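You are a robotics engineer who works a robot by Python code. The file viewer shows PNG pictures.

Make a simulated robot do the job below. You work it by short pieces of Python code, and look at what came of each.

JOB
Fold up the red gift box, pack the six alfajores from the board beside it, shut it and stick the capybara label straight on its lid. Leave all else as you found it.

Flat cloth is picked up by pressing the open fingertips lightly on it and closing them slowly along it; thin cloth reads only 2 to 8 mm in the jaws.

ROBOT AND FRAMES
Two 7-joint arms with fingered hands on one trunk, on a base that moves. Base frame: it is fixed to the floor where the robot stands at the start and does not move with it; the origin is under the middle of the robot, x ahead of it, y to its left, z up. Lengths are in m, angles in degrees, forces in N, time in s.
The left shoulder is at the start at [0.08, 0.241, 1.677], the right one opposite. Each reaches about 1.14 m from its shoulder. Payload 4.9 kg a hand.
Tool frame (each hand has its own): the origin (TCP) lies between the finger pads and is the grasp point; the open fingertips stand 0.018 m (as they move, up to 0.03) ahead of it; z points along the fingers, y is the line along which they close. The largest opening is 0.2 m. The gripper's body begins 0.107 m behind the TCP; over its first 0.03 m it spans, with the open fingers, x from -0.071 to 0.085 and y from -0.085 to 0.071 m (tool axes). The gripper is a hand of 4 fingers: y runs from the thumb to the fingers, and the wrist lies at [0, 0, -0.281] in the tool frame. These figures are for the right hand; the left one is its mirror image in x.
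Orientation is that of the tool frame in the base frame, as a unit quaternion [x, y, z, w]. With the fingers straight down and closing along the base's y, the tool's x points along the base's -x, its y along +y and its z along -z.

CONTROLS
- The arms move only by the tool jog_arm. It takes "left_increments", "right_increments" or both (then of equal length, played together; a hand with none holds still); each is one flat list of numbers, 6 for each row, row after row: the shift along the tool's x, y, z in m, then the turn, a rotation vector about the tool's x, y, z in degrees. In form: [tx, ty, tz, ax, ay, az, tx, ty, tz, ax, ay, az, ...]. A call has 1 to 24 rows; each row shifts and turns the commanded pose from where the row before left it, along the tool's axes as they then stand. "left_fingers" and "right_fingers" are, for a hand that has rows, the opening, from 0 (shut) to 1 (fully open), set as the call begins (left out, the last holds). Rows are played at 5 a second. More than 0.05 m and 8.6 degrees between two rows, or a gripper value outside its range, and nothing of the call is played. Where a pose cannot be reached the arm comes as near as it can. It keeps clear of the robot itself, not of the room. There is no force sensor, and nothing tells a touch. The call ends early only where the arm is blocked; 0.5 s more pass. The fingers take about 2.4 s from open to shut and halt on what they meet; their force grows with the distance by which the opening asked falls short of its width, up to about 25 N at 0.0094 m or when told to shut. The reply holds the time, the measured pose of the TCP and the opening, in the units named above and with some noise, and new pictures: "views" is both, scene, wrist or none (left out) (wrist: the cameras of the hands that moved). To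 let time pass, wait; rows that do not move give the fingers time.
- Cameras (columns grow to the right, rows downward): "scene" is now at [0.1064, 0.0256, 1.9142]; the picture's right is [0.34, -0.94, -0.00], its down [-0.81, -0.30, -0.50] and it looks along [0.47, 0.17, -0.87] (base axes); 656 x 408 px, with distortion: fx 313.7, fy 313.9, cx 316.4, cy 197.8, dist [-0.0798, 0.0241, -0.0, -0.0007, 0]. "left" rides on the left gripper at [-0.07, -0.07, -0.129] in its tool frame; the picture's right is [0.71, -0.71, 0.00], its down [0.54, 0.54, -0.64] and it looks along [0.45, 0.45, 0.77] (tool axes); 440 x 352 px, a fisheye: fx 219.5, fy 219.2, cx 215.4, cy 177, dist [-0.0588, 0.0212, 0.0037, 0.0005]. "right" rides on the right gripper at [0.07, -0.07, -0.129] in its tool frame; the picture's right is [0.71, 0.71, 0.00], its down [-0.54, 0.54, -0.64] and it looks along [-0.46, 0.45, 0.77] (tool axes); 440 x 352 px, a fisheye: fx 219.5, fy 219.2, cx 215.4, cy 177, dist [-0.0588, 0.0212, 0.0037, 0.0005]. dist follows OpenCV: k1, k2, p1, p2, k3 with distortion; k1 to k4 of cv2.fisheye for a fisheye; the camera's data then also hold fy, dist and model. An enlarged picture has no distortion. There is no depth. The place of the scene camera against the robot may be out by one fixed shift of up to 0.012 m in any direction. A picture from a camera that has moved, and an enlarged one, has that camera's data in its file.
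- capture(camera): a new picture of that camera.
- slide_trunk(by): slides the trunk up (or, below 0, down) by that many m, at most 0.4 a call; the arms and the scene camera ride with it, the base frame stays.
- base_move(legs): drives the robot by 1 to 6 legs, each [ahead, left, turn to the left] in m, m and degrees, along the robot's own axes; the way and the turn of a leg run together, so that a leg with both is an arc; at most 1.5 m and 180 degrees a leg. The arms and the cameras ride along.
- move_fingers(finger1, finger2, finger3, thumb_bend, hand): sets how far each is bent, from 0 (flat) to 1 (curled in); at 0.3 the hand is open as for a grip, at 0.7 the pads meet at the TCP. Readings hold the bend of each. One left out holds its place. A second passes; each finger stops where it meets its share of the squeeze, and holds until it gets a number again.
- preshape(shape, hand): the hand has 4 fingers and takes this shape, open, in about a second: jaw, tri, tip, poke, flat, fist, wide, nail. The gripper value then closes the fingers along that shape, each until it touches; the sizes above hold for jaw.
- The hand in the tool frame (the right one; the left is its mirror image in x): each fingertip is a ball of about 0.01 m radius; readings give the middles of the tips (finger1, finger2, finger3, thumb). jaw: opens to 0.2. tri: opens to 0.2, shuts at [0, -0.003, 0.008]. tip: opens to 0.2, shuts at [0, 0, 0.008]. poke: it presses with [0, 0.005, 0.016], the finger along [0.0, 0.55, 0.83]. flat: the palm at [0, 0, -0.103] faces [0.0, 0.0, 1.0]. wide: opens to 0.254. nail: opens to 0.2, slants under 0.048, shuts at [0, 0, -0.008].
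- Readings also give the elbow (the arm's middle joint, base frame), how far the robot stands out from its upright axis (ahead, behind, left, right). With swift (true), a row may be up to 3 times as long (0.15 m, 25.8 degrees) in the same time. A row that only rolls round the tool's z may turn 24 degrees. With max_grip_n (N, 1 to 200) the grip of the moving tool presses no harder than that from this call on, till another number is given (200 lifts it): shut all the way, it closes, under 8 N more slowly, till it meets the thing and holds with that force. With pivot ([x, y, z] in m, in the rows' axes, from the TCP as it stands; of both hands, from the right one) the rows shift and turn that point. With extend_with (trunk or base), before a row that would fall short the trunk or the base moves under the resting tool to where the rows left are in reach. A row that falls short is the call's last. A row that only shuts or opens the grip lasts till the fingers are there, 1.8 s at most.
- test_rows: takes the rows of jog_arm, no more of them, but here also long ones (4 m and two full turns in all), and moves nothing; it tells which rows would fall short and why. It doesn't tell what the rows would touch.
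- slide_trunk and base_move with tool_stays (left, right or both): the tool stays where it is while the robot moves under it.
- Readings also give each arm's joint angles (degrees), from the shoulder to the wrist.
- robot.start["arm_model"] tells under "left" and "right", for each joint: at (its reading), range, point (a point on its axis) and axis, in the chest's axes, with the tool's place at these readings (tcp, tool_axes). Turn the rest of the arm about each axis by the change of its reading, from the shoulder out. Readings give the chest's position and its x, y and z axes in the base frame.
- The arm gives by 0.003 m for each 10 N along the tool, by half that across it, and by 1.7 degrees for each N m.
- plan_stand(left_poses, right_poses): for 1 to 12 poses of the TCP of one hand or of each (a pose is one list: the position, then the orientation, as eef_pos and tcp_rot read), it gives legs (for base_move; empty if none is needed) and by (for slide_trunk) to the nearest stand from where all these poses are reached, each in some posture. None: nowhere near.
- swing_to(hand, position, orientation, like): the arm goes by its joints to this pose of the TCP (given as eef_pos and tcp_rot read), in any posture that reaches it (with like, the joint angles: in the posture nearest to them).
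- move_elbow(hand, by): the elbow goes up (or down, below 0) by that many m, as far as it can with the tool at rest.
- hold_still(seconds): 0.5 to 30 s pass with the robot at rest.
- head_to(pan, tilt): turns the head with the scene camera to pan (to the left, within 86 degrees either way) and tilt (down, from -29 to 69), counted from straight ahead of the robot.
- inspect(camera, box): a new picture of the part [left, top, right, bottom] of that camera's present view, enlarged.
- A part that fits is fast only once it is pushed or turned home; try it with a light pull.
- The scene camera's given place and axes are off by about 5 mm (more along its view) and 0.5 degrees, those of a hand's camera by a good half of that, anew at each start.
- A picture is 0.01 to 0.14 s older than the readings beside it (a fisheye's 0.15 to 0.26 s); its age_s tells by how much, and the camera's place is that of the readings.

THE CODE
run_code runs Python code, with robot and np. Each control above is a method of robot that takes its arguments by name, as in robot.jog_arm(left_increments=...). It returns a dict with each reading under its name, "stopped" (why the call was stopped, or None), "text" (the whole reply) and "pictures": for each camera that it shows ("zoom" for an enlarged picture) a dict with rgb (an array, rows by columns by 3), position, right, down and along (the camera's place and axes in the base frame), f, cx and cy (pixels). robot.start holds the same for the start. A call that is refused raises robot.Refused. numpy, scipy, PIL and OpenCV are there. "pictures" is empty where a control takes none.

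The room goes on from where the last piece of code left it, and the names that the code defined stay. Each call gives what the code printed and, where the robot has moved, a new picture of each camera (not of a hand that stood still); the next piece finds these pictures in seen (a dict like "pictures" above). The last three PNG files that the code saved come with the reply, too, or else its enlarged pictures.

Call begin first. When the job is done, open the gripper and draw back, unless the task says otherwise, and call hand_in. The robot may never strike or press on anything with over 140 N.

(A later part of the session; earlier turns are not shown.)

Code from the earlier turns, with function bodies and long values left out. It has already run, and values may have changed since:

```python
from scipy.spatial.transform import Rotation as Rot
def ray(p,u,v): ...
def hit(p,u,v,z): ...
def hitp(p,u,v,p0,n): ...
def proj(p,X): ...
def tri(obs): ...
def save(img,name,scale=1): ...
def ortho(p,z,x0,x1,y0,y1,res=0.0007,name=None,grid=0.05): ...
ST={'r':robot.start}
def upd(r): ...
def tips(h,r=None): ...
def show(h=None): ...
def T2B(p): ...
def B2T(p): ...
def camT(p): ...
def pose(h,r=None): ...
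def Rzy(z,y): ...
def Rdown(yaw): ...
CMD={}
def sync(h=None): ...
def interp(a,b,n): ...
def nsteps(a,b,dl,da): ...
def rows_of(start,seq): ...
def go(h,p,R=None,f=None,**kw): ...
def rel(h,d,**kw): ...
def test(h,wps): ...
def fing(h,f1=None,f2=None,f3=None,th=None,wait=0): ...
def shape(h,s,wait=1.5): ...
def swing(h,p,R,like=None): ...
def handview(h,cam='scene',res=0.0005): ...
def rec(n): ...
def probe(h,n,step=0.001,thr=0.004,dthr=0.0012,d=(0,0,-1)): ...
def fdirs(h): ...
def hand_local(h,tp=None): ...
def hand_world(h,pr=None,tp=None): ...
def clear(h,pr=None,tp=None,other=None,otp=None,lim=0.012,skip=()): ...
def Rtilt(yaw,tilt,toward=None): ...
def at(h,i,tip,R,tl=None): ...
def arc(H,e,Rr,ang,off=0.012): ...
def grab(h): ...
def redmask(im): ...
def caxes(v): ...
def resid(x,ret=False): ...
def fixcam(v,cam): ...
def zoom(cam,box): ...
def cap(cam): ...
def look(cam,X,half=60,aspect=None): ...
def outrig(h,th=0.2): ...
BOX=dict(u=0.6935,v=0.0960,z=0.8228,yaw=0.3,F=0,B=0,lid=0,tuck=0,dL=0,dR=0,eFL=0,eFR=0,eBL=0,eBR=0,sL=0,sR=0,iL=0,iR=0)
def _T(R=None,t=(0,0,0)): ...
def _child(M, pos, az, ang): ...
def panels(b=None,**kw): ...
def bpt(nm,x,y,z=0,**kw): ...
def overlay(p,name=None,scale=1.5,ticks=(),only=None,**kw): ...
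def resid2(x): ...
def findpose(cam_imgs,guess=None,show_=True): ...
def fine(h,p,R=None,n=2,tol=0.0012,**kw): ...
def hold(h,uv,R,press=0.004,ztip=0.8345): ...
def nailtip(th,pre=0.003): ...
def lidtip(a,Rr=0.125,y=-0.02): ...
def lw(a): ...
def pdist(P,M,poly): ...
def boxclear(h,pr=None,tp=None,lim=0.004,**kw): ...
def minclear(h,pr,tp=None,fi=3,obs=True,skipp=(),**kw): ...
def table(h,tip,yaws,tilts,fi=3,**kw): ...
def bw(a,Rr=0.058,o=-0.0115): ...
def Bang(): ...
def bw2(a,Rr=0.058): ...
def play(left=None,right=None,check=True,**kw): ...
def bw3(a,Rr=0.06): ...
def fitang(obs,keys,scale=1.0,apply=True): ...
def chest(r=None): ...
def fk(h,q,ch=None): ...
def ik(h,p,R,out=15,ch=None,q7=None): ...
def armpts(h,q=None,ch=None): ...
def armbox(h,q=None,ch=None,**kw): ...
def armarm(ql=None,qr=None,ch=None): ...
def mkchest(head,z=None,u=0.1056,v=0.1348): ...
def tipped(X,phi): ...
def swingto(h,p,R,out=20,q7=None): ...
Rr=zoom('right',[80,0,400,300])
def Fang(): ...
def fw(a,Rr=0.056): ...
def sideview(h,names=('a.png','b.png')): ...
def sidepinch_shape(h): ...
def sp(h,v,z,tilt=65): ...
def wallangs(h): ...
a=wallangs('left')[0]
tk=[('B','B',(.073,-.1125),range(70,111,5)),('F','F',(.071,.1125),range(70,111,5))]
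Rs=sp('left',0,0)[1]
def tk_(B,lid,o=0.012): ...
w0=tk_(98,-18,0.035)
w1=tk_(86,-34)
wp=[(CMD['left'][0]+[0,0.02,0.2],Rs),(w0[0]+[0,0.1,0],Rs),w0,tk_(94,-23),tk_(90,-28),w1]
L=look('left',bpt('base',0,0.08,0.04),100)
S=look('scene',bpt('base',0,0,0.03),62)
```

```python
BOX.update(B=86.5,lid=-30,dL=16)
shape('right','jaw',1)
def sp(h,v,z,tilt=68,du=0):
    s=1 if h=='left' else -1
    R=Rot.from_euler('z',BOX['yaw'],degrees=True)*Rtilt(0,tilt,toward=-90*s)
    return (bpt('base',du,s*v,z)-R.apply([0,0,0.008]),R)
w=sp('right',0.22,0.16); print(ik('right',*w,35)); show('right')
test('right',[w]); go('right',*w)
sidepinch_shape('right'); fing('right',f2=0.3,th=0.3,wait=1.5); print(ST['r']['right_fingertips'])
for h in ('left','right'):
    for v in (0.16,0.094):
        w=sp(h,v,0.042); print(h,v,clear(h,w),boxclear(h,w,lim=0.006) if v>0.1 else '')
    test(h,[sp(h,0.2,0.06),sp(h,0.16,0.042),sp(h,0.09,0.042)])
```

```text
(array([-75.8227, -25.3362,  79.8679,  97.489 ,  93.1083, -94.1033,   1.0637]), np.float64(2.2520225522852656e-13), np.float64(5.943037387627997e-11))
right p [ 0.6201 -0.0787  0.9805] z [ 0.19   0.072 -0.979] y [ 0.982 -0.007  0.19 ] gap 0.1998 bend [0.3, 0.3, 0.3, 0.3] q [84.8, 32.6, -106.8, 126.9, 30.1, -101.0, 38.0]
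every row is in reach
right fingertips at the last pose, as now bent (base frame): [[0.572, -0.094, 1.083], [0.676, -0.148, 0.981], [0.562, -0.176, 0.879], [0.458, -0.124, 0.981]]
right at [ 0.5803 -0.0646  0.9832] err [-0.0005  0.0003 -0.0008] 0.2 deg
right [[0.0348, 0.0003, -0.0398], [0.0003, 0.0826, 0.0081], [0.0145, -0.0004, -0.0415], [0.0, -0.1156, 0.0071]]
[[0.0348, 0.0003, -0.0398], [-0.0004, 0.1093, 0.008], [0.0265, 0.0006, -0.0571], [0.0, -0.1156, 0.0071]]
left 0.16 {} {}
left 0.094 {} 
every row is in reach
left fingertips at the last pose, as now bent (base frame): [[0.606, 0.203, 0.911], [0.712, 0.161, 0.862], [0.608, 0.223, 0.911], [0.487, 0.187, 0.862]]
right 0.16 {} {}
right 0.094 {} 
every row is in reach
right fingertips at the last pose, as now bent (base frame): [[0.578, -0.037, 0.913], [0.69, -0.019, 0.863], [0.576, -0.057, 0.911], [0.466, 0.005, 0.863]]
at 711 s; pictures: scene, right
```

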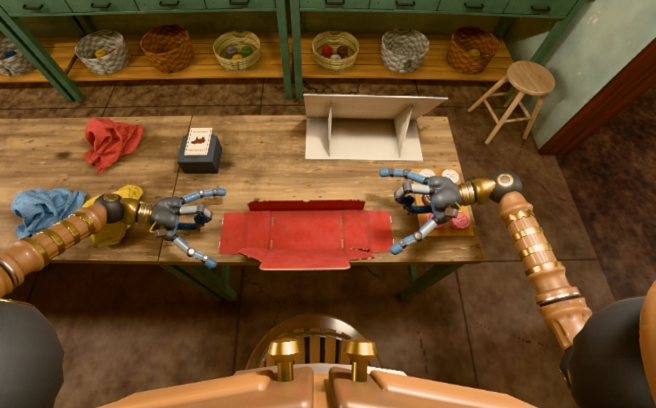

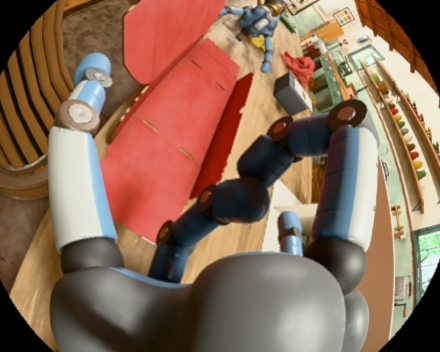

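```python
play(left=[sp('left',0.2,0.06),sp('left',0.162,0.042)],right=[sp('right',0.2,0.08),sp('right',0.162,0.042)],dl=0.02,quiet=True)
for h in ('left','right'): fine(h,*sp(h,0.162,0.042))
def rtips(h):
    Mi=np.linalg.inv(panels()['base'][0]); return [(Mi@np.r_[tips(h)[i],1])[:3].round(4).tolist() for i in (1,3)]
for b in (0.40,0.47,0.53):
    for h in ('left','right'): fing(h,f2=b,th=b,wait=0.5); print(b,h,rtips(h))
S=look('scene',bpt('base',0,0,0.03),62); overlay(S,'a.png',eFL=42,eFR=42,eBL=42,eBR=42,only=['base','eFL','eFR','eBL','eBR','F','sL','sR']);
```

```text
left fine err [-0.0004  0.0003  0.0008]
right fine err [ 0.0004 -0.0009 -0.0009]
0.4 left [[0.0869, 0.1622, 0.0427], [-0.0851, 0.1623, 0.0432]]
0.4 right [[0.0852, -0.1633, 0.0405], [-0.0853, -0.163, 0.0417]]
0.47 left [[0.0681, 0.163, 0.0427], [-0.0588, 0.1665, 0.0447]]
0.47 right [[0.0656, -0.1625, 0.0406], [-0.0623, -0.1651, 0.0415]]
0.53 left [[0.0438, 0.1657, 0.0417], [-0.0474, 0.163, 0.0427]]
0.53 right [[0.056, -0.1619, 0.0412], [-0.0535, -0.1622, 0.041]]
at 728 s; pictures: scene, right, left, a.png
```

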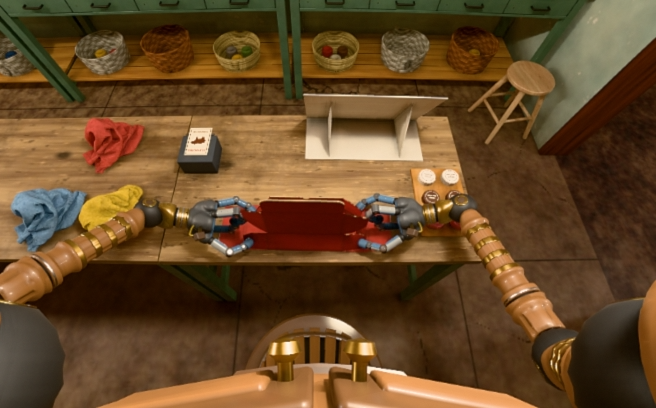

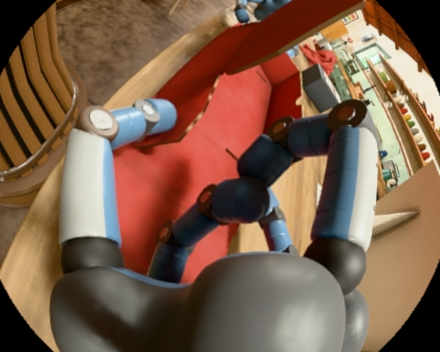

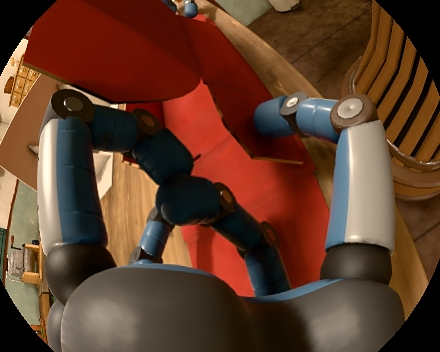

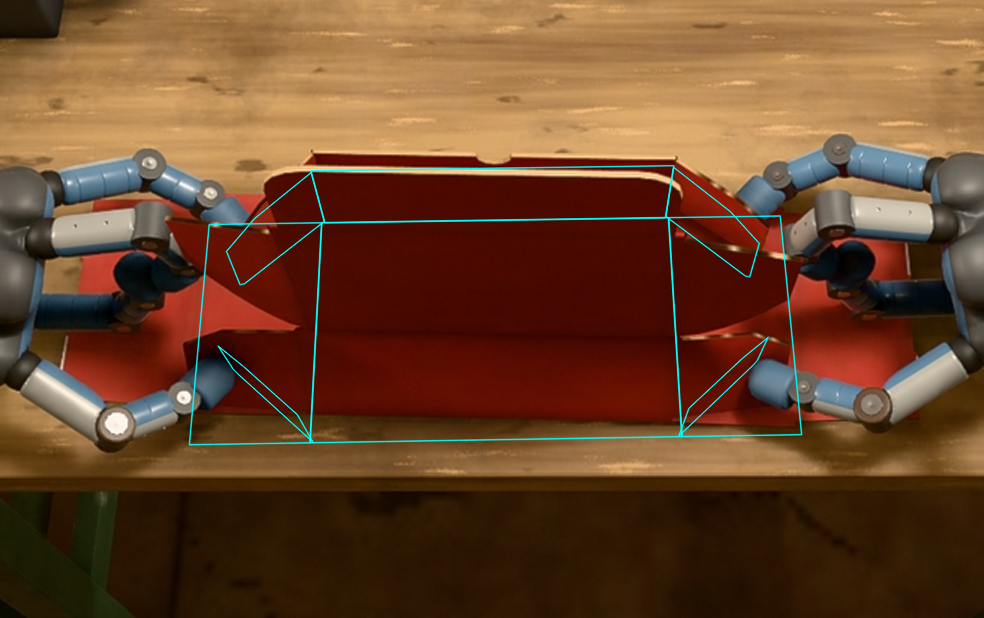

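```python
for b in (0.42,0.3):
    for h in ('left','right'): fing(h,f2=b,th=b,wait=0.3)
play(left=[sp('left',0.24,0.06)],right=[sp('right',0.24,0.07)],dl=0.02,quiet=True)
BOX.update(u=0.585)
L=look('left',bpt('base',0,0.08,0.04),100); Rr=look('right',bpt('base',0,-0.08,0.04),100); S=look('scene',bpt('base',0,0,0.03),62); findpose([L,Rr,S])
overlay(L,'a.png',2.2,ticks=tk); overlay(S,'b.png'); overlay(Rr,'c.png',2.2);
```

```text
Traceback (most recent call last):
  File "code92", line 3, in <module>
    for h in ('left','right'): fing(h,f2=b,th=b,wait=0.3)
                               ~~~~^^^^^^^^^^^^^^^^^^^^^^
  File "code8", line 72, in fing
    if wait: r=upd(robot.hold_still(seconds=wait))
                   ~~~~~~~~~~~~~~~~^^^^^^^^^^^^^^
Refused: 0.3 is not a number from 0.5 to 30
at 729 s; pictures: scene, left
```

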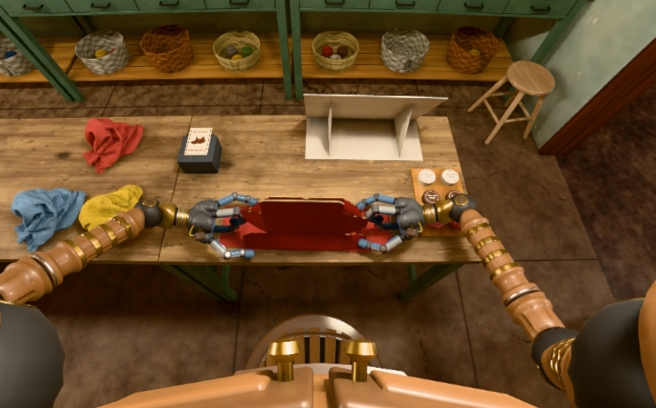

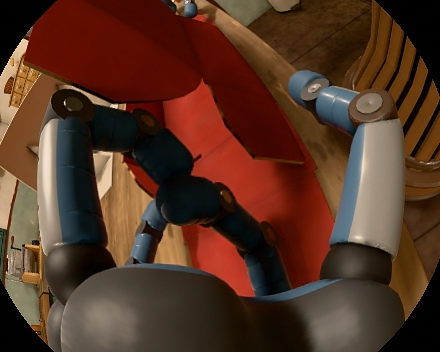

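```python
fing('right',f2=0.42,th=0.42); fing('right',f2=0.3,th=0.3,wait=0.5); fing('left',f2=0.3,th=0.3,wait=0.5)
play(left=[sp('left',0.24,0.06)],right=[sp('right',0.24,0.07)],dl=0.02,quiet=True)
BOX.update(u=0.585)
L=look('left',bpt('base',0,0.08,0.04),100); Rr=look('right',bpt('base',0,-0.08,0.04),100); S=look('scene',bpt('base',0,0,0.03),62); findpose([L,Rr,S])
overlay(L,'a.png',2.2,ticks=tk); overlay(S,'b.png'); overlay(Rr,'c.png',2.2);
```

```text
box [0.5841 0.1706] yaw -0.83 7 res 0.0032
at 735 s; pictures: scene, right, left, a.png, b.png, c.png
```

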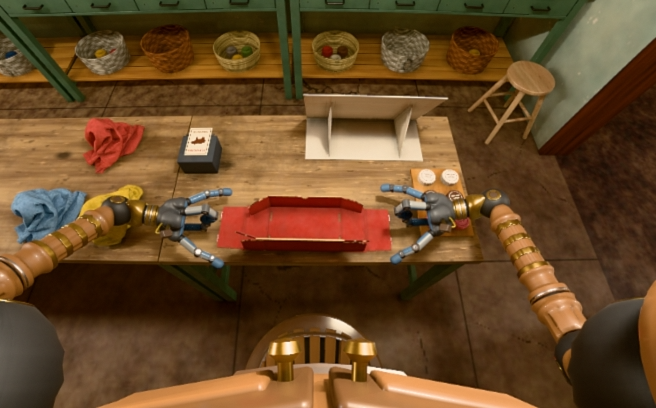

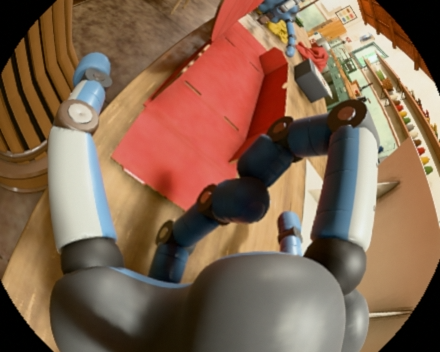

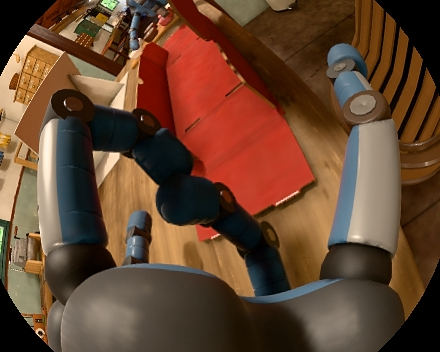

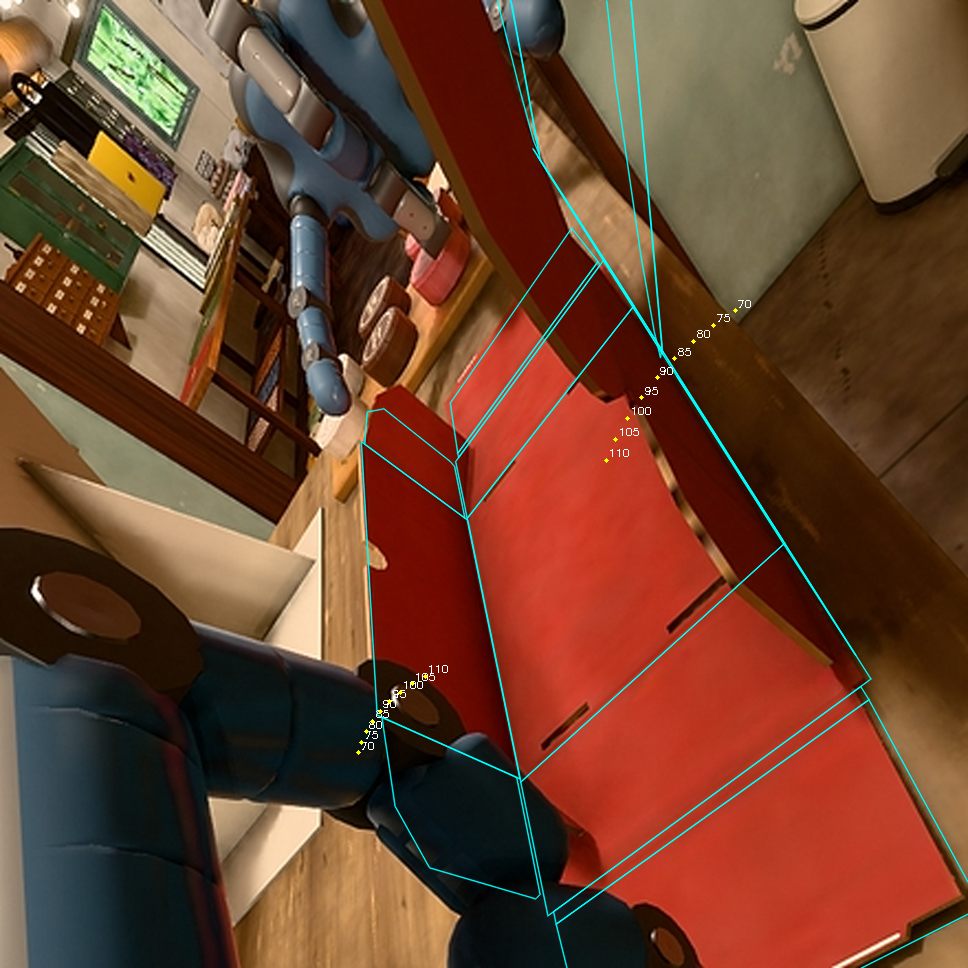

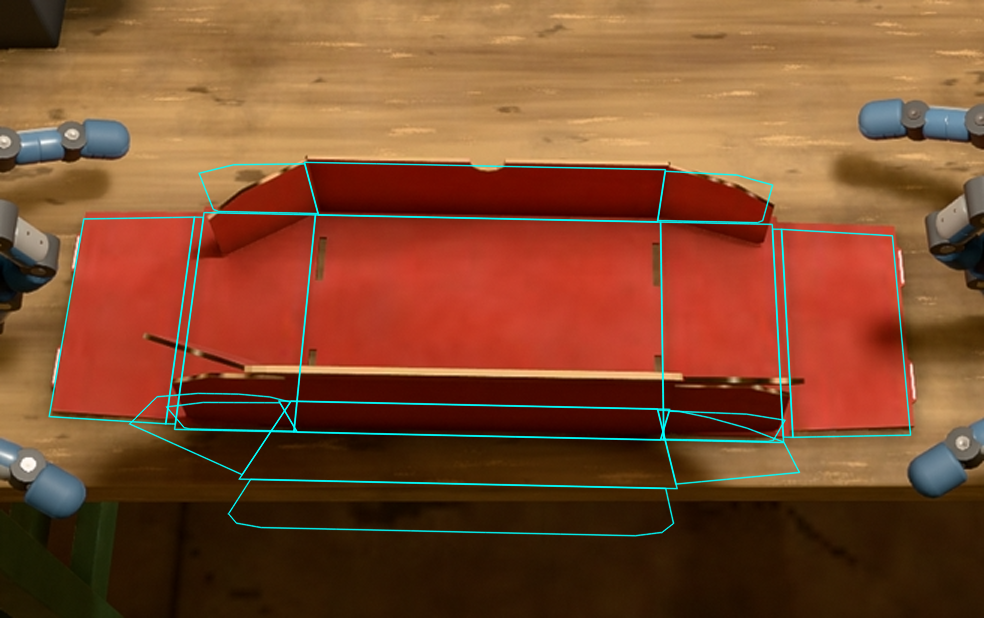

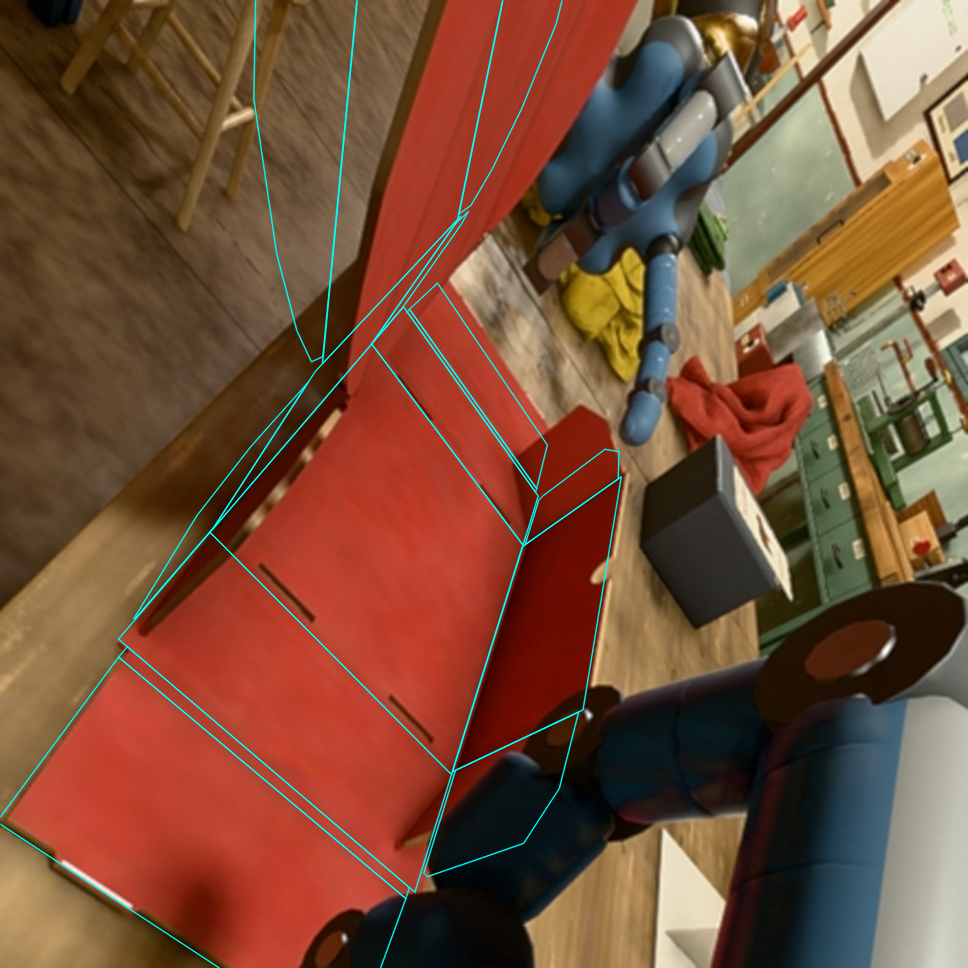

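```python
BOX.update(B=100,lid=-20,eFL=24,eFR=15,eBL=10,eBR=5)
go('right',[0.62,-0.13,1.0],quiet=True)
shape('right','jaw',1); fing('right',.56,.56,.56,.56,wait=1)
swingto('right',[0.68,-0.03,1.0],Rtilt(135,15,toward=20),out=35)
hc=bpt('base',0.0,-0.03); Rh=Rdown(135+BOX['yaw'])
wp=[(np.r_[hc[:2]+[0.03,0],0.95],Rh),(np.r_[hc[:2]+[0.006,0],0.91],Rh),(np.r_[hc[:2]+[0.003,0],0.86],Rh)]
for w in wp: print(boxclear('right',w))
test('right',wp)
```

```text
right p [ 0.6801 -0.0298  1.0004] z [ 0.242  0.087 -0.966] y [-0.694  0.711 -0.11 ] gap 0.0482 bend [0.56, 0.56, 0.56, 0.56] q [68.2, 31.0, -94.2, 121.7, 28.6, -100.6, -94.4]
{}
{}
{}
every row is in reach
right fingertips at the last pose, as now bent (base frame): [[0.564, 0.032, 0.852], [0.574, 0.095, 0.851], [0.636, 0.085, 0.852], [0.627, 0.022, 0.851]]
at 744 s; pictures: scene, right
```

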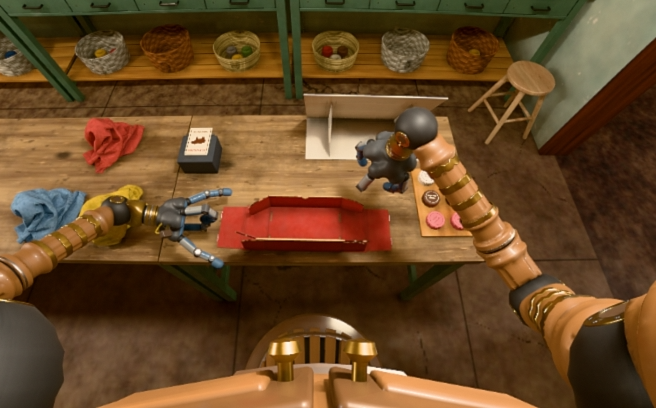

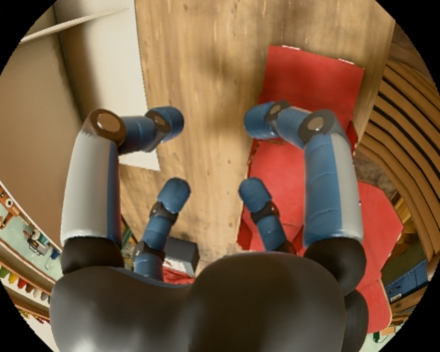

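```python
play(right=wp,dl=0.02); fine('right',np.r_[hc[:2],0.852],Rh)
fing('right',.44,.44,.44,.44,wait=1); print(ST['r']['right_fingertips'])
hold('right',hc[:2],Rh,press=0.005)
print(boxclear('right',B=90,lid=-20,lim=0.006),armbox('right'))
Rr=zoom('right',[60,0,380,300]); L=look('left',bpt('base',0,0.08,0.04),100); findpose([L,Rr])
overlay(L,'a.png',2.2,ticks=tk,B=90); overlay(Rr,'b.png',2,B=90);
for tilt,z in ((60,0.022),(55,0.02),(50,0.018)):
    w=sp('left',0.165,z,tilt); print(tilt,clear('left',w),boxclear('left',w,B=90))
```

```text
right at [0.5864 0.14   0.8605] err [-0.0002 -0.0006  0.0005] 0.2 deg
right fine err [ 0.0012 -0.0012  0.0007]
[[0.0728, -0.0001, 0.0089], [-0.0003, 0.0734, 0.0082], [-0.0753, 0.0003, 0.0082], [-0.0001, -0.0756, 0.0101]]
right fine err [ 0.0006 -0.     -0.0005]
held; tips [[0.5319, 0.0906, 0.8332], [0.5315, 0.1947, 0.8347], [0.6369, 0.1935, 0.8344], [0.6368, 0.0874, 0.8318]] lag 0.0025999999999999357
{'base:f1T': -0.002, 'base:thT': -0.003, 'base:f2T': -0.001, 'base:f3T': -0.001, 'F:f3': 0.001, 'F:th': 0.001, 'B:f1': -0.001, 'B:f2': -0.001, 'lid:f1': -0.001, 'lid:f2': -0.001, 'dR:f1': 0.005} (0.002, 'tuck')
box [0.5863 0.1694] yaw -0.87 4 res 0.0104
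60 {'table:f2': 0.012, 'table:f3': 0.009} {}
55 {'table:f2': 0.01, 'table:th': 0.011} {}
50 {'table:f2': 0.008, 'table:th': 0.009} {}
at 754 s; pictures: scene, right, a.png, b.png
```

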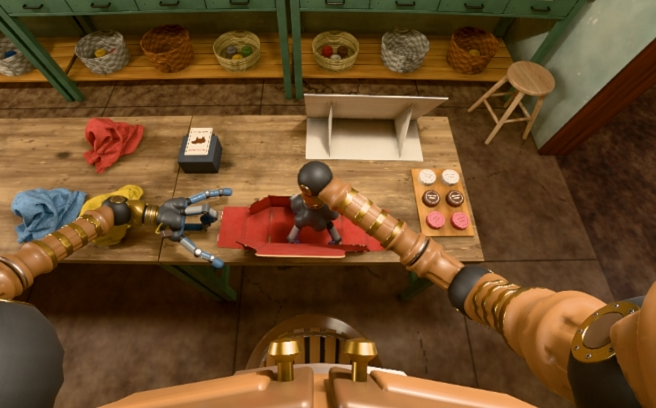

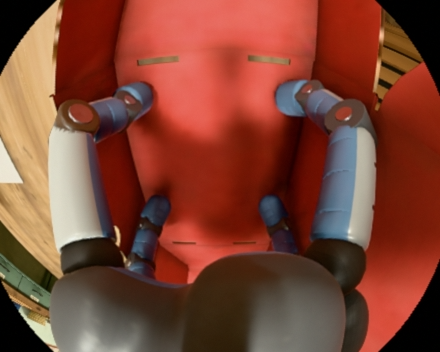

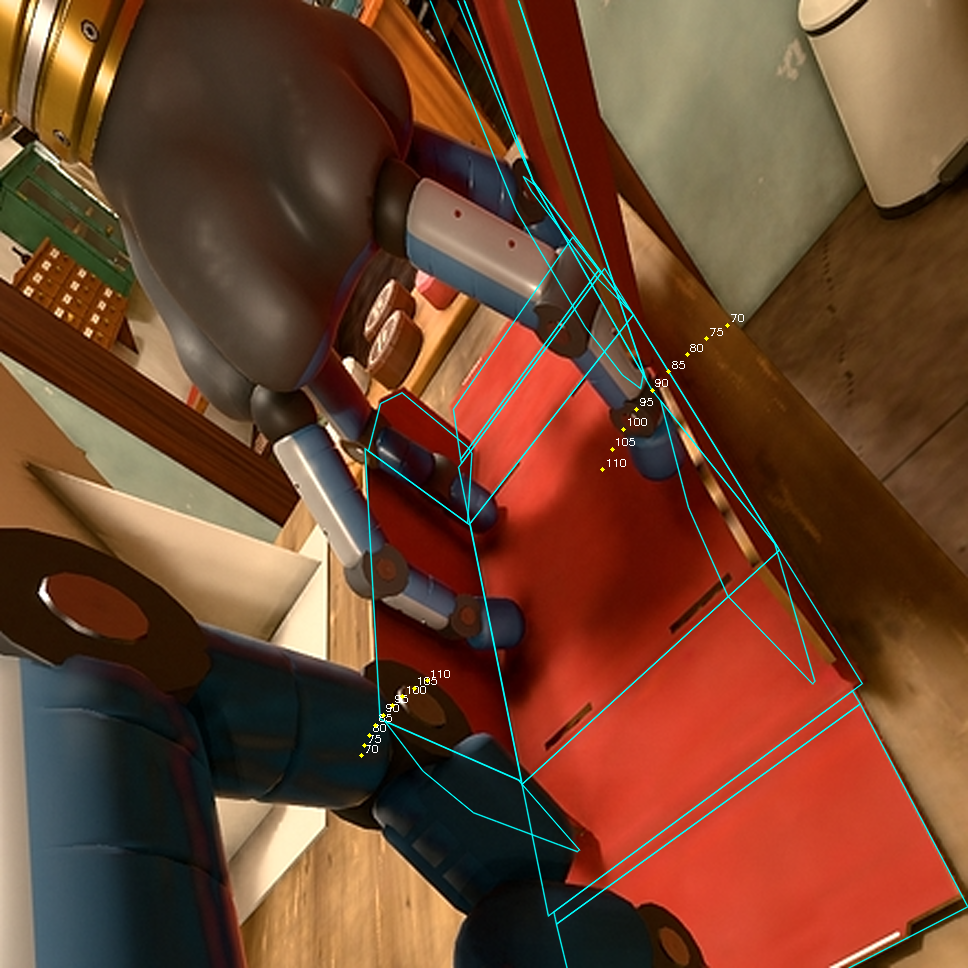

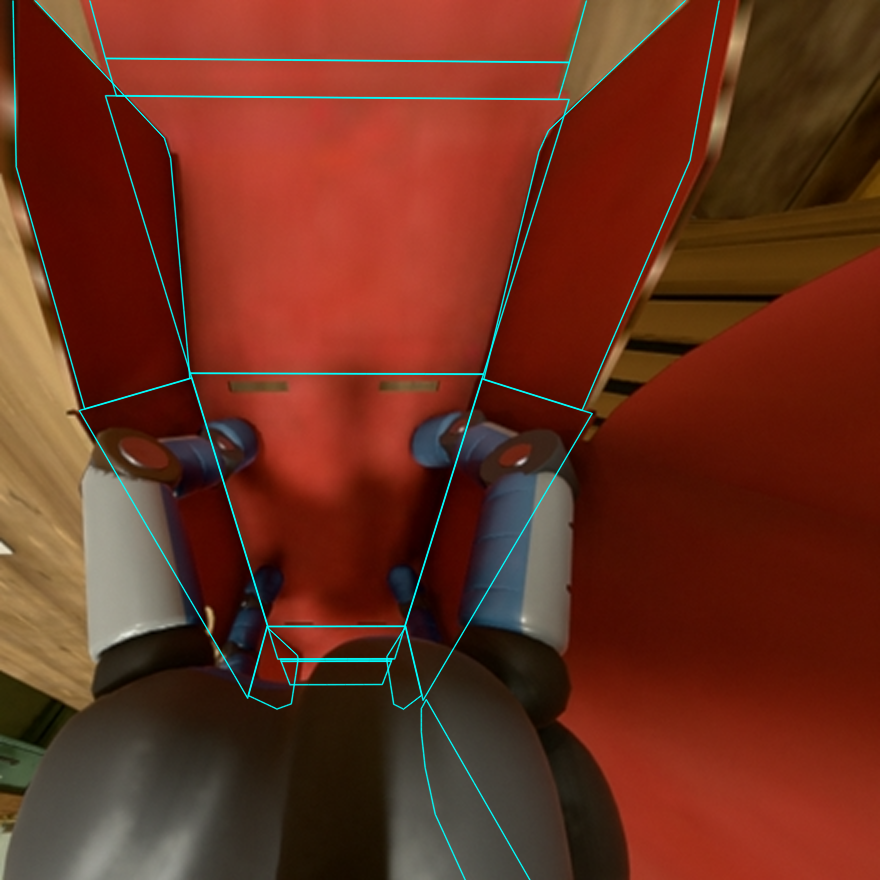

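```python
BOX.update(B=88,lid=-22,eBL=5,eBR=3)
rel('right',[0,0,-0.002],quiet=True,tol=0.02)
go('left',*sp('left',0.2,0.045,60),quiet=True); fine('left',*sp('left',0.164,0.028,60))
for b in (0.42,0.5,0.56):
    fing('left',f2=b,th=b,wait=0.5); print(b,rtips('left'))
go('left',*sp('left',0.152,0.028,60),dl=0.004,quiet=True)
fing('left',f2=0.62,th=0.62,wait=0.5); print(rtips('left'))
go('left',*sp('left',0.126,0.028,60),dl=0.004,quiet=True); print(rtips('left'))
S=look('scene',bpt('base',0,0.08,0.03),45); overlay(S,'a.png',eFL=88,eBL=88,only=['base','eFL','eFR','eBL','eBR','F','sL','sR'])
overlay(zoom('right',[130,150,300,280]),'b.png',2,eFL=88,eBL=88,only=['base','eFL','eBL']);
```

```text
left fine err [ 0.0003 -0.001   0.0006]
0.42 [[0.0809, 0.1635, 0.0291], [-0.0805, 0.1629, 0.028]]
0.5 [[0.0599, 0.1635, 0.0279], [-0.0518, 0.165, 0.0288]]
0.56 [[0.0369, 0.1649, 0.0301], [-0.0221, 0.1774, 0.0372]]
[[0.0463, 0.1507, 0.0266], [-0.0231, 0.1596, 0.0324]]
[[0.0441, 0.1236, 0.0289], [-0.0232, 0.1337, 0.034]]
at 770 s; pictures: scene, left, a.png, b.png
```

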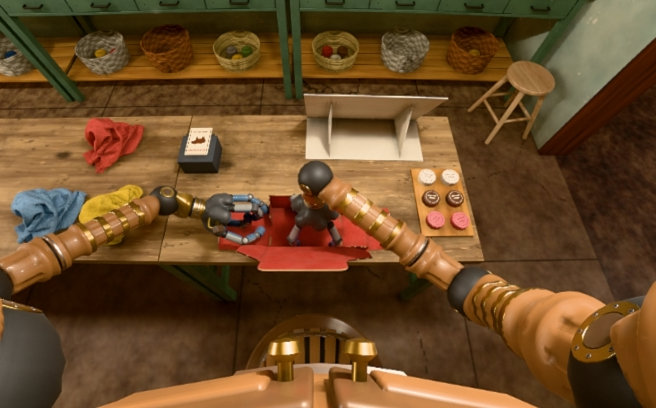

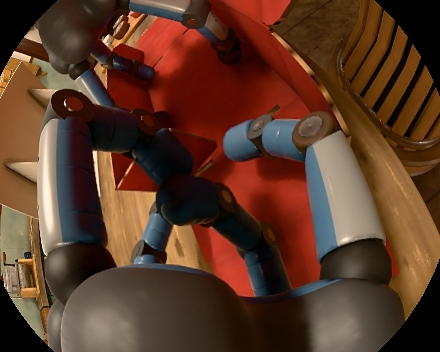

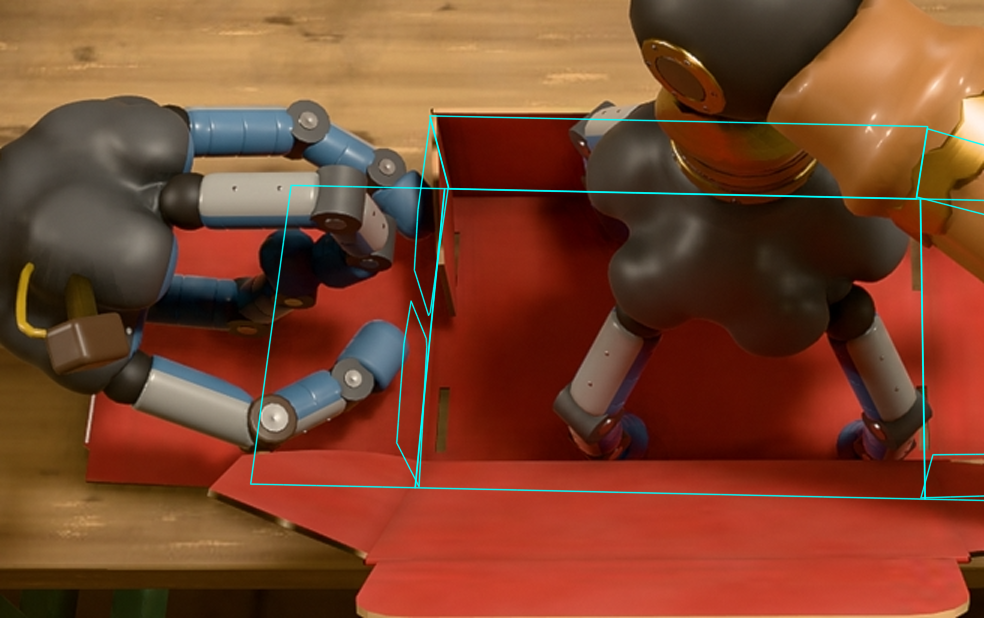

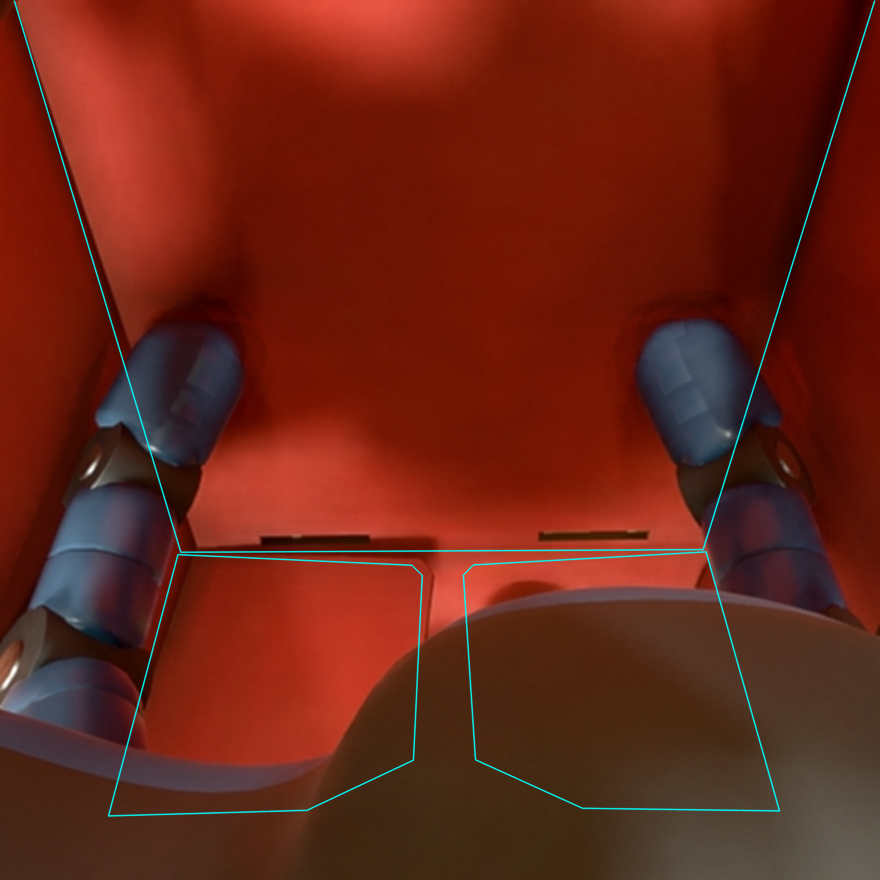

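```python
fing('left',th=0.72,wait=1); print(ST['r']['left_fingertips'],rtips('left'))
def earang(h,i,front=True,rad=0.0135):
    l=np.linalg.inv(panels()['base'][0])@np.r_[tips(h)[i],1]; x=abs(l[1])-0.1125; y=0.0745-(l[0] if front else -l[0])
    r_=np.hypot(x,y); return round(float(np.degrees(np.arctan2(y,x)+np.arcsin(min(1,rad/r_)))),1),round(float(r_),4)
def eartip(h,front,phi,r_=0.046,z=0.03,rad=0.0135):
    s=1 if h=='left' else -1; f=1 if front else -1; p=np.radians(phi)
    return bpt('base',f*(0.0745-r_*np.sin(p)+rad*np.cos(p)),s*(0.1125+r_*np.cos(p)+rad*np.sin(p)),z)
print(earang('left',1))
R=CMD['left'][1]
for phi,r_ in ((102,0.038),(112,0.042),(121,0.042),(128,0.042)):
    w=at('left',1,eartip('left',True,phi,r_),R); print(boxclear('left',w,eFL=phi),end=' ')
    go('left',*w,dl=0.004,quiet=True); print(phi,earang('left',1),rtips('left'))
upd(robot.hold_still(seconds=1))
S=look('scene',bpt('base',0,0.08,0.03),45); overlay(S,'a.png',ticks=[('eFL','eFL',(.069,-.054),range(60,151,10))],only=['base','F','sL','sR'])
go('left',CMD['left'][0]+[0,0.05,0.0],dl=0.01,quiet=True); go('left',*sp('left',0.24,0.06,60),quiet=True)
S=look('scene',bpt('base',0,0.08,0.03),45); overlay(S,'b.png',ticks=[('eFL','eFL',(.069,-.054),range(60,151,10))],only=['base','F','sL','sR']);
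```

```text
[[-0.0342, -0.0004, -0.0379], [-0.0006, 0.0452, 0.0109], [-0.0257, -0.0006, -0.0572], [0.0002, -0.0034, 0.0042]] [[0.044, 0.1239, 0.0289], [-0.0046, 0.1301, 0.0315]]
(94.1, 0.0325)
{'eFL:f2T': 0.003} 102 (103.1, 0.0399) [[0.0349, 0.1171, 0.032], [-0.0146, 0.1237, 0.0352]]
{'eFL:f2T': 0.003} 112 (112.0, 0.0459) [[0.0288, 0.1086, 0.0309], [-0.0176, 0.1178, 0.0356]]
{'eFL:f2T': 0.003} 121 (120.6, 0.0456) [[0.0301, 0.102, 0.0316], [-0.0191, 0.1089, 0.0343]]
{'eFL:f2T': 0.003} 128 (128.2, 0.0447) [[0.0327, 0.0967, 0.0315], [-0.0162, 0.1027, 0.035]]
at 781 s; pictures: scene, left, a.png, b.png
```

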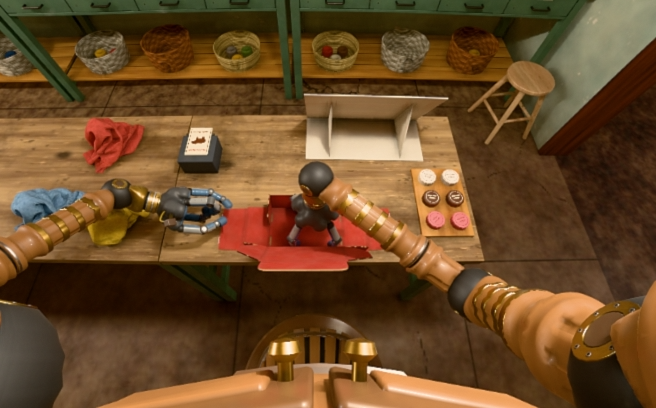

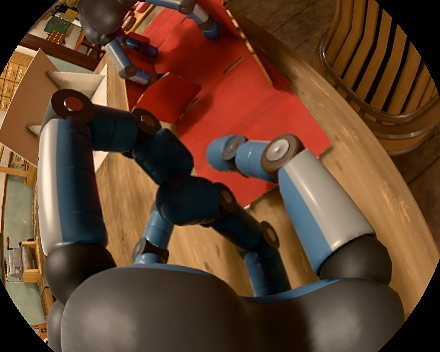

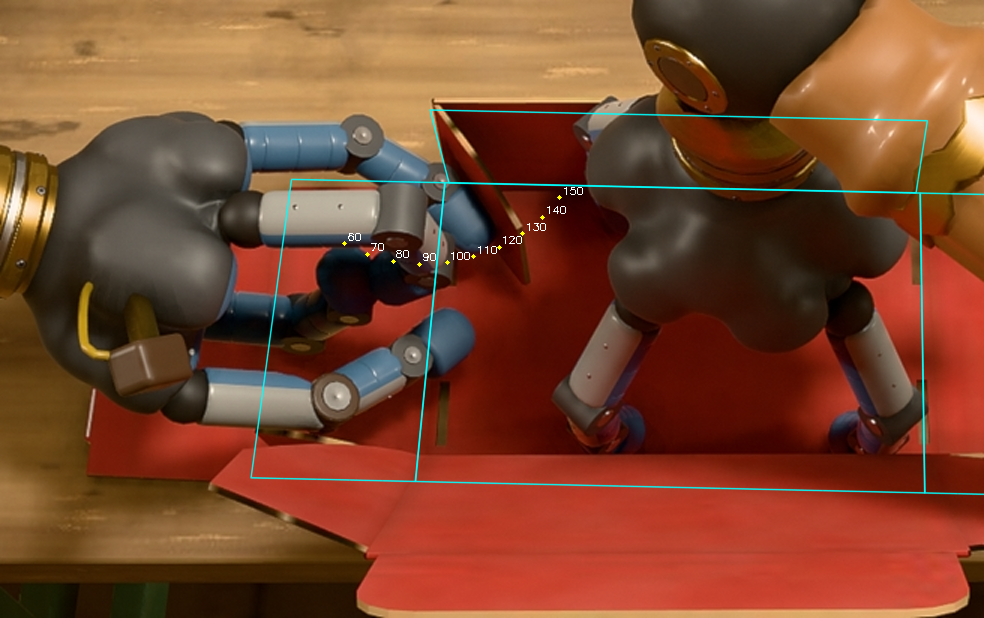

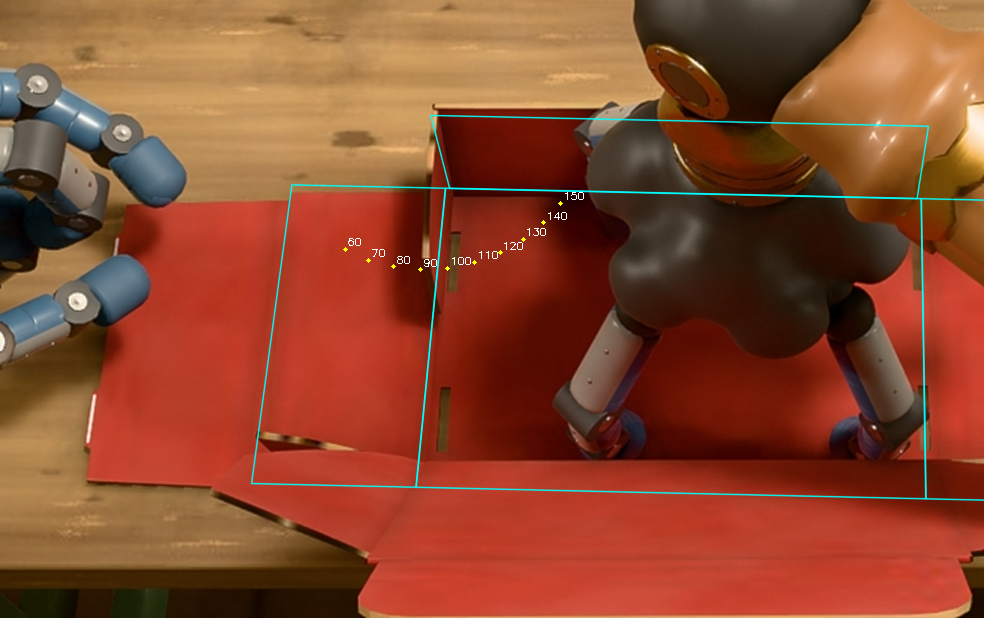

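```python
BOX.update(eFL=92,eBL=17,F=85)
Rr=zoom('right',[100,0,340,130]); findpose([Rr,look('left',bpt('base',0,0.1,0.0),70)])
fing('left',f2=0.1,wait=1.5); print(ST['r']['left_fingertips'])
R=sp('left',0,0,60)[1]
w0=at('left',3,eartip('left',False,0,0.05)+[-0.008,0,0],R)
path=[(w0[0]+[0,0.06,0.01],R),w0]
print(boxclear('left',path[0]),boxclear('left',w0))
phis=list(range(15,121,12))+[127]
for phi in phis[::2]+[127]: w=at('left',3,eartip('left',False,phi,0.046),R); print(phi,boxclear('left',w,eBL=phi),clear('left',w,lim=0.005))
test('left',path+[at('left',3,eartip('left',False,p_,0.046),R) for p_ in (60,127)])
```

```text
box [0.5857 0.1662] yaw 0.66 4 res 0.002
[[-0.0342, -0.0004, -0.0379], [0.0002, 0.139, -0.0103], [-0.0257, -0.0006, -0.0572], [-0.0006, -0.0035, 0.0043]]
{} {'dL:f1': -0.007}
15 {'eBL:thT': 0.001, 'dL:f1': 0.001} {}
39 {'eBL:thT': 0.001} {}
63 {'eBL:thT': 0.002} {}
87 {'eBL:thT': 0.002} {}
111 {'eBL:thT': 0.003} {}
127 {'eBL:thT': 0.003, 'dL:cam': -0.001} {}
every row is in reach
left fingertips at the last pose, as now bent (base frame): [[0.591, 0.201, 0.902], [0.728, 0.177, 0.859], [0.594, 0.222, 0.905], [0.586, 0.183, 0.852]]
at 784 s; pictures: scene, 827_zoom.png, 829_zoom.png
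```

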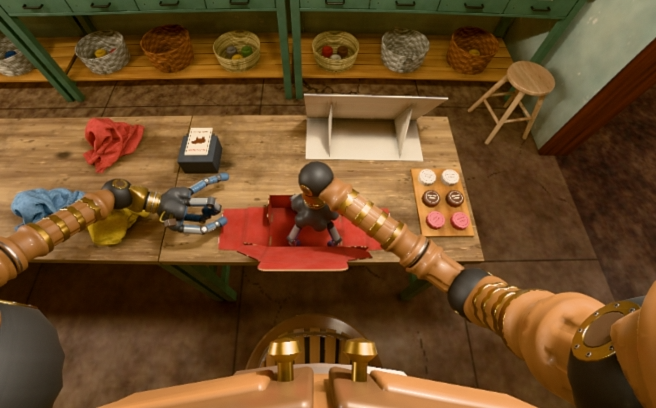

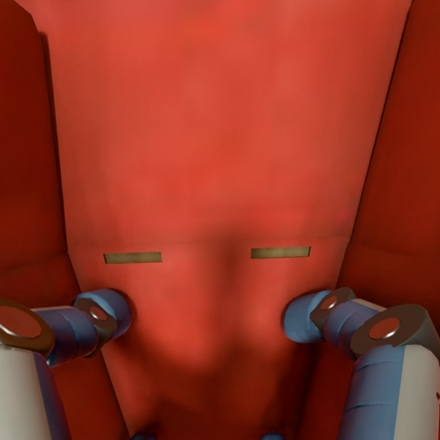

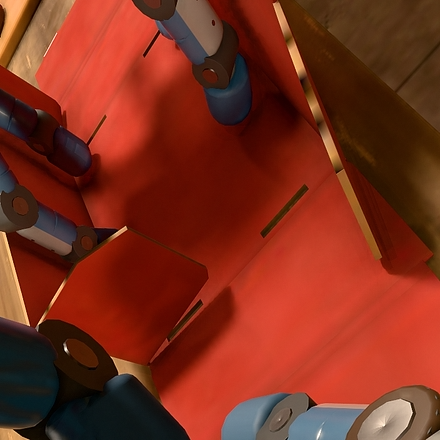

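```python
R=sp('left',0,0,66)[1]
w0=at('left',3,eartip('left',False,8,0.05,0.034)+[-0.006,0,0],R); print(boxclear('left',w0),clear('left',w0,lim=0.006))
play(left=[(w0[0]+[0,0.06,0.01],R),w0],dl=0.015,quiet=True)
for phi in (25,45,65,85,100,112,121,127):
    R=sp('left',0,0,np.interp(phi,[25,85],[66,62]))[1]
    go('left',*at('left',3,eartip('left',False,phi,0.045,0.033),R),dl=0.005,quiet=True); print(phi,earang('left',3,False),ST['r']['left_fingertips'][3])
upd(robot.hold_still(seconds=1))
tke=[('eBL','eBL',(.069,.054),range(60,151,10))]
S=look('scene',bpt('base',0,0.08,0.03),45); overlay(S,'a.png',ticks=tke,only=['base','F','sL','sR'])
go('left',CMD['left'][0]+[0,0.05,0.0],dl=0.01,quiet=True); go('left',*sp('left',0.24,0.06,60),quiet=True)
S=look('scene',bpt('base',0,0.08,0.03),45); overlay(S,'b.png',ticks=tke,only=['base','F','sL','sR']);
```

```text
{'dL:f1': 0.002} {}
25 (24.7, 0.0494) [0.0, -0.0027, 0.0015]
45 (42.3, 0.0428) [-0.0001, -0.0057, 0.0039]
65 (65.7, 0.0631) [-0.0005, 0.0101, -0.0043]
85 (97.7, 0.0285) [-0.0007, -0.0062, 0.003]
100 (89.3, 0.066) [0.0006, 0.0126, -0.0082]
112 (161.6, 0.0286) [-0.0004, -0.0136, 0.0092]
121 (110.2, 0.0594) [0.0002, -0.0007, 0.0017]
127 (126.9, 0.0479) [-0.0002, -0.0002, 0.0004]
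at 805 s; pictures: scene, left, a.png, b.png
```

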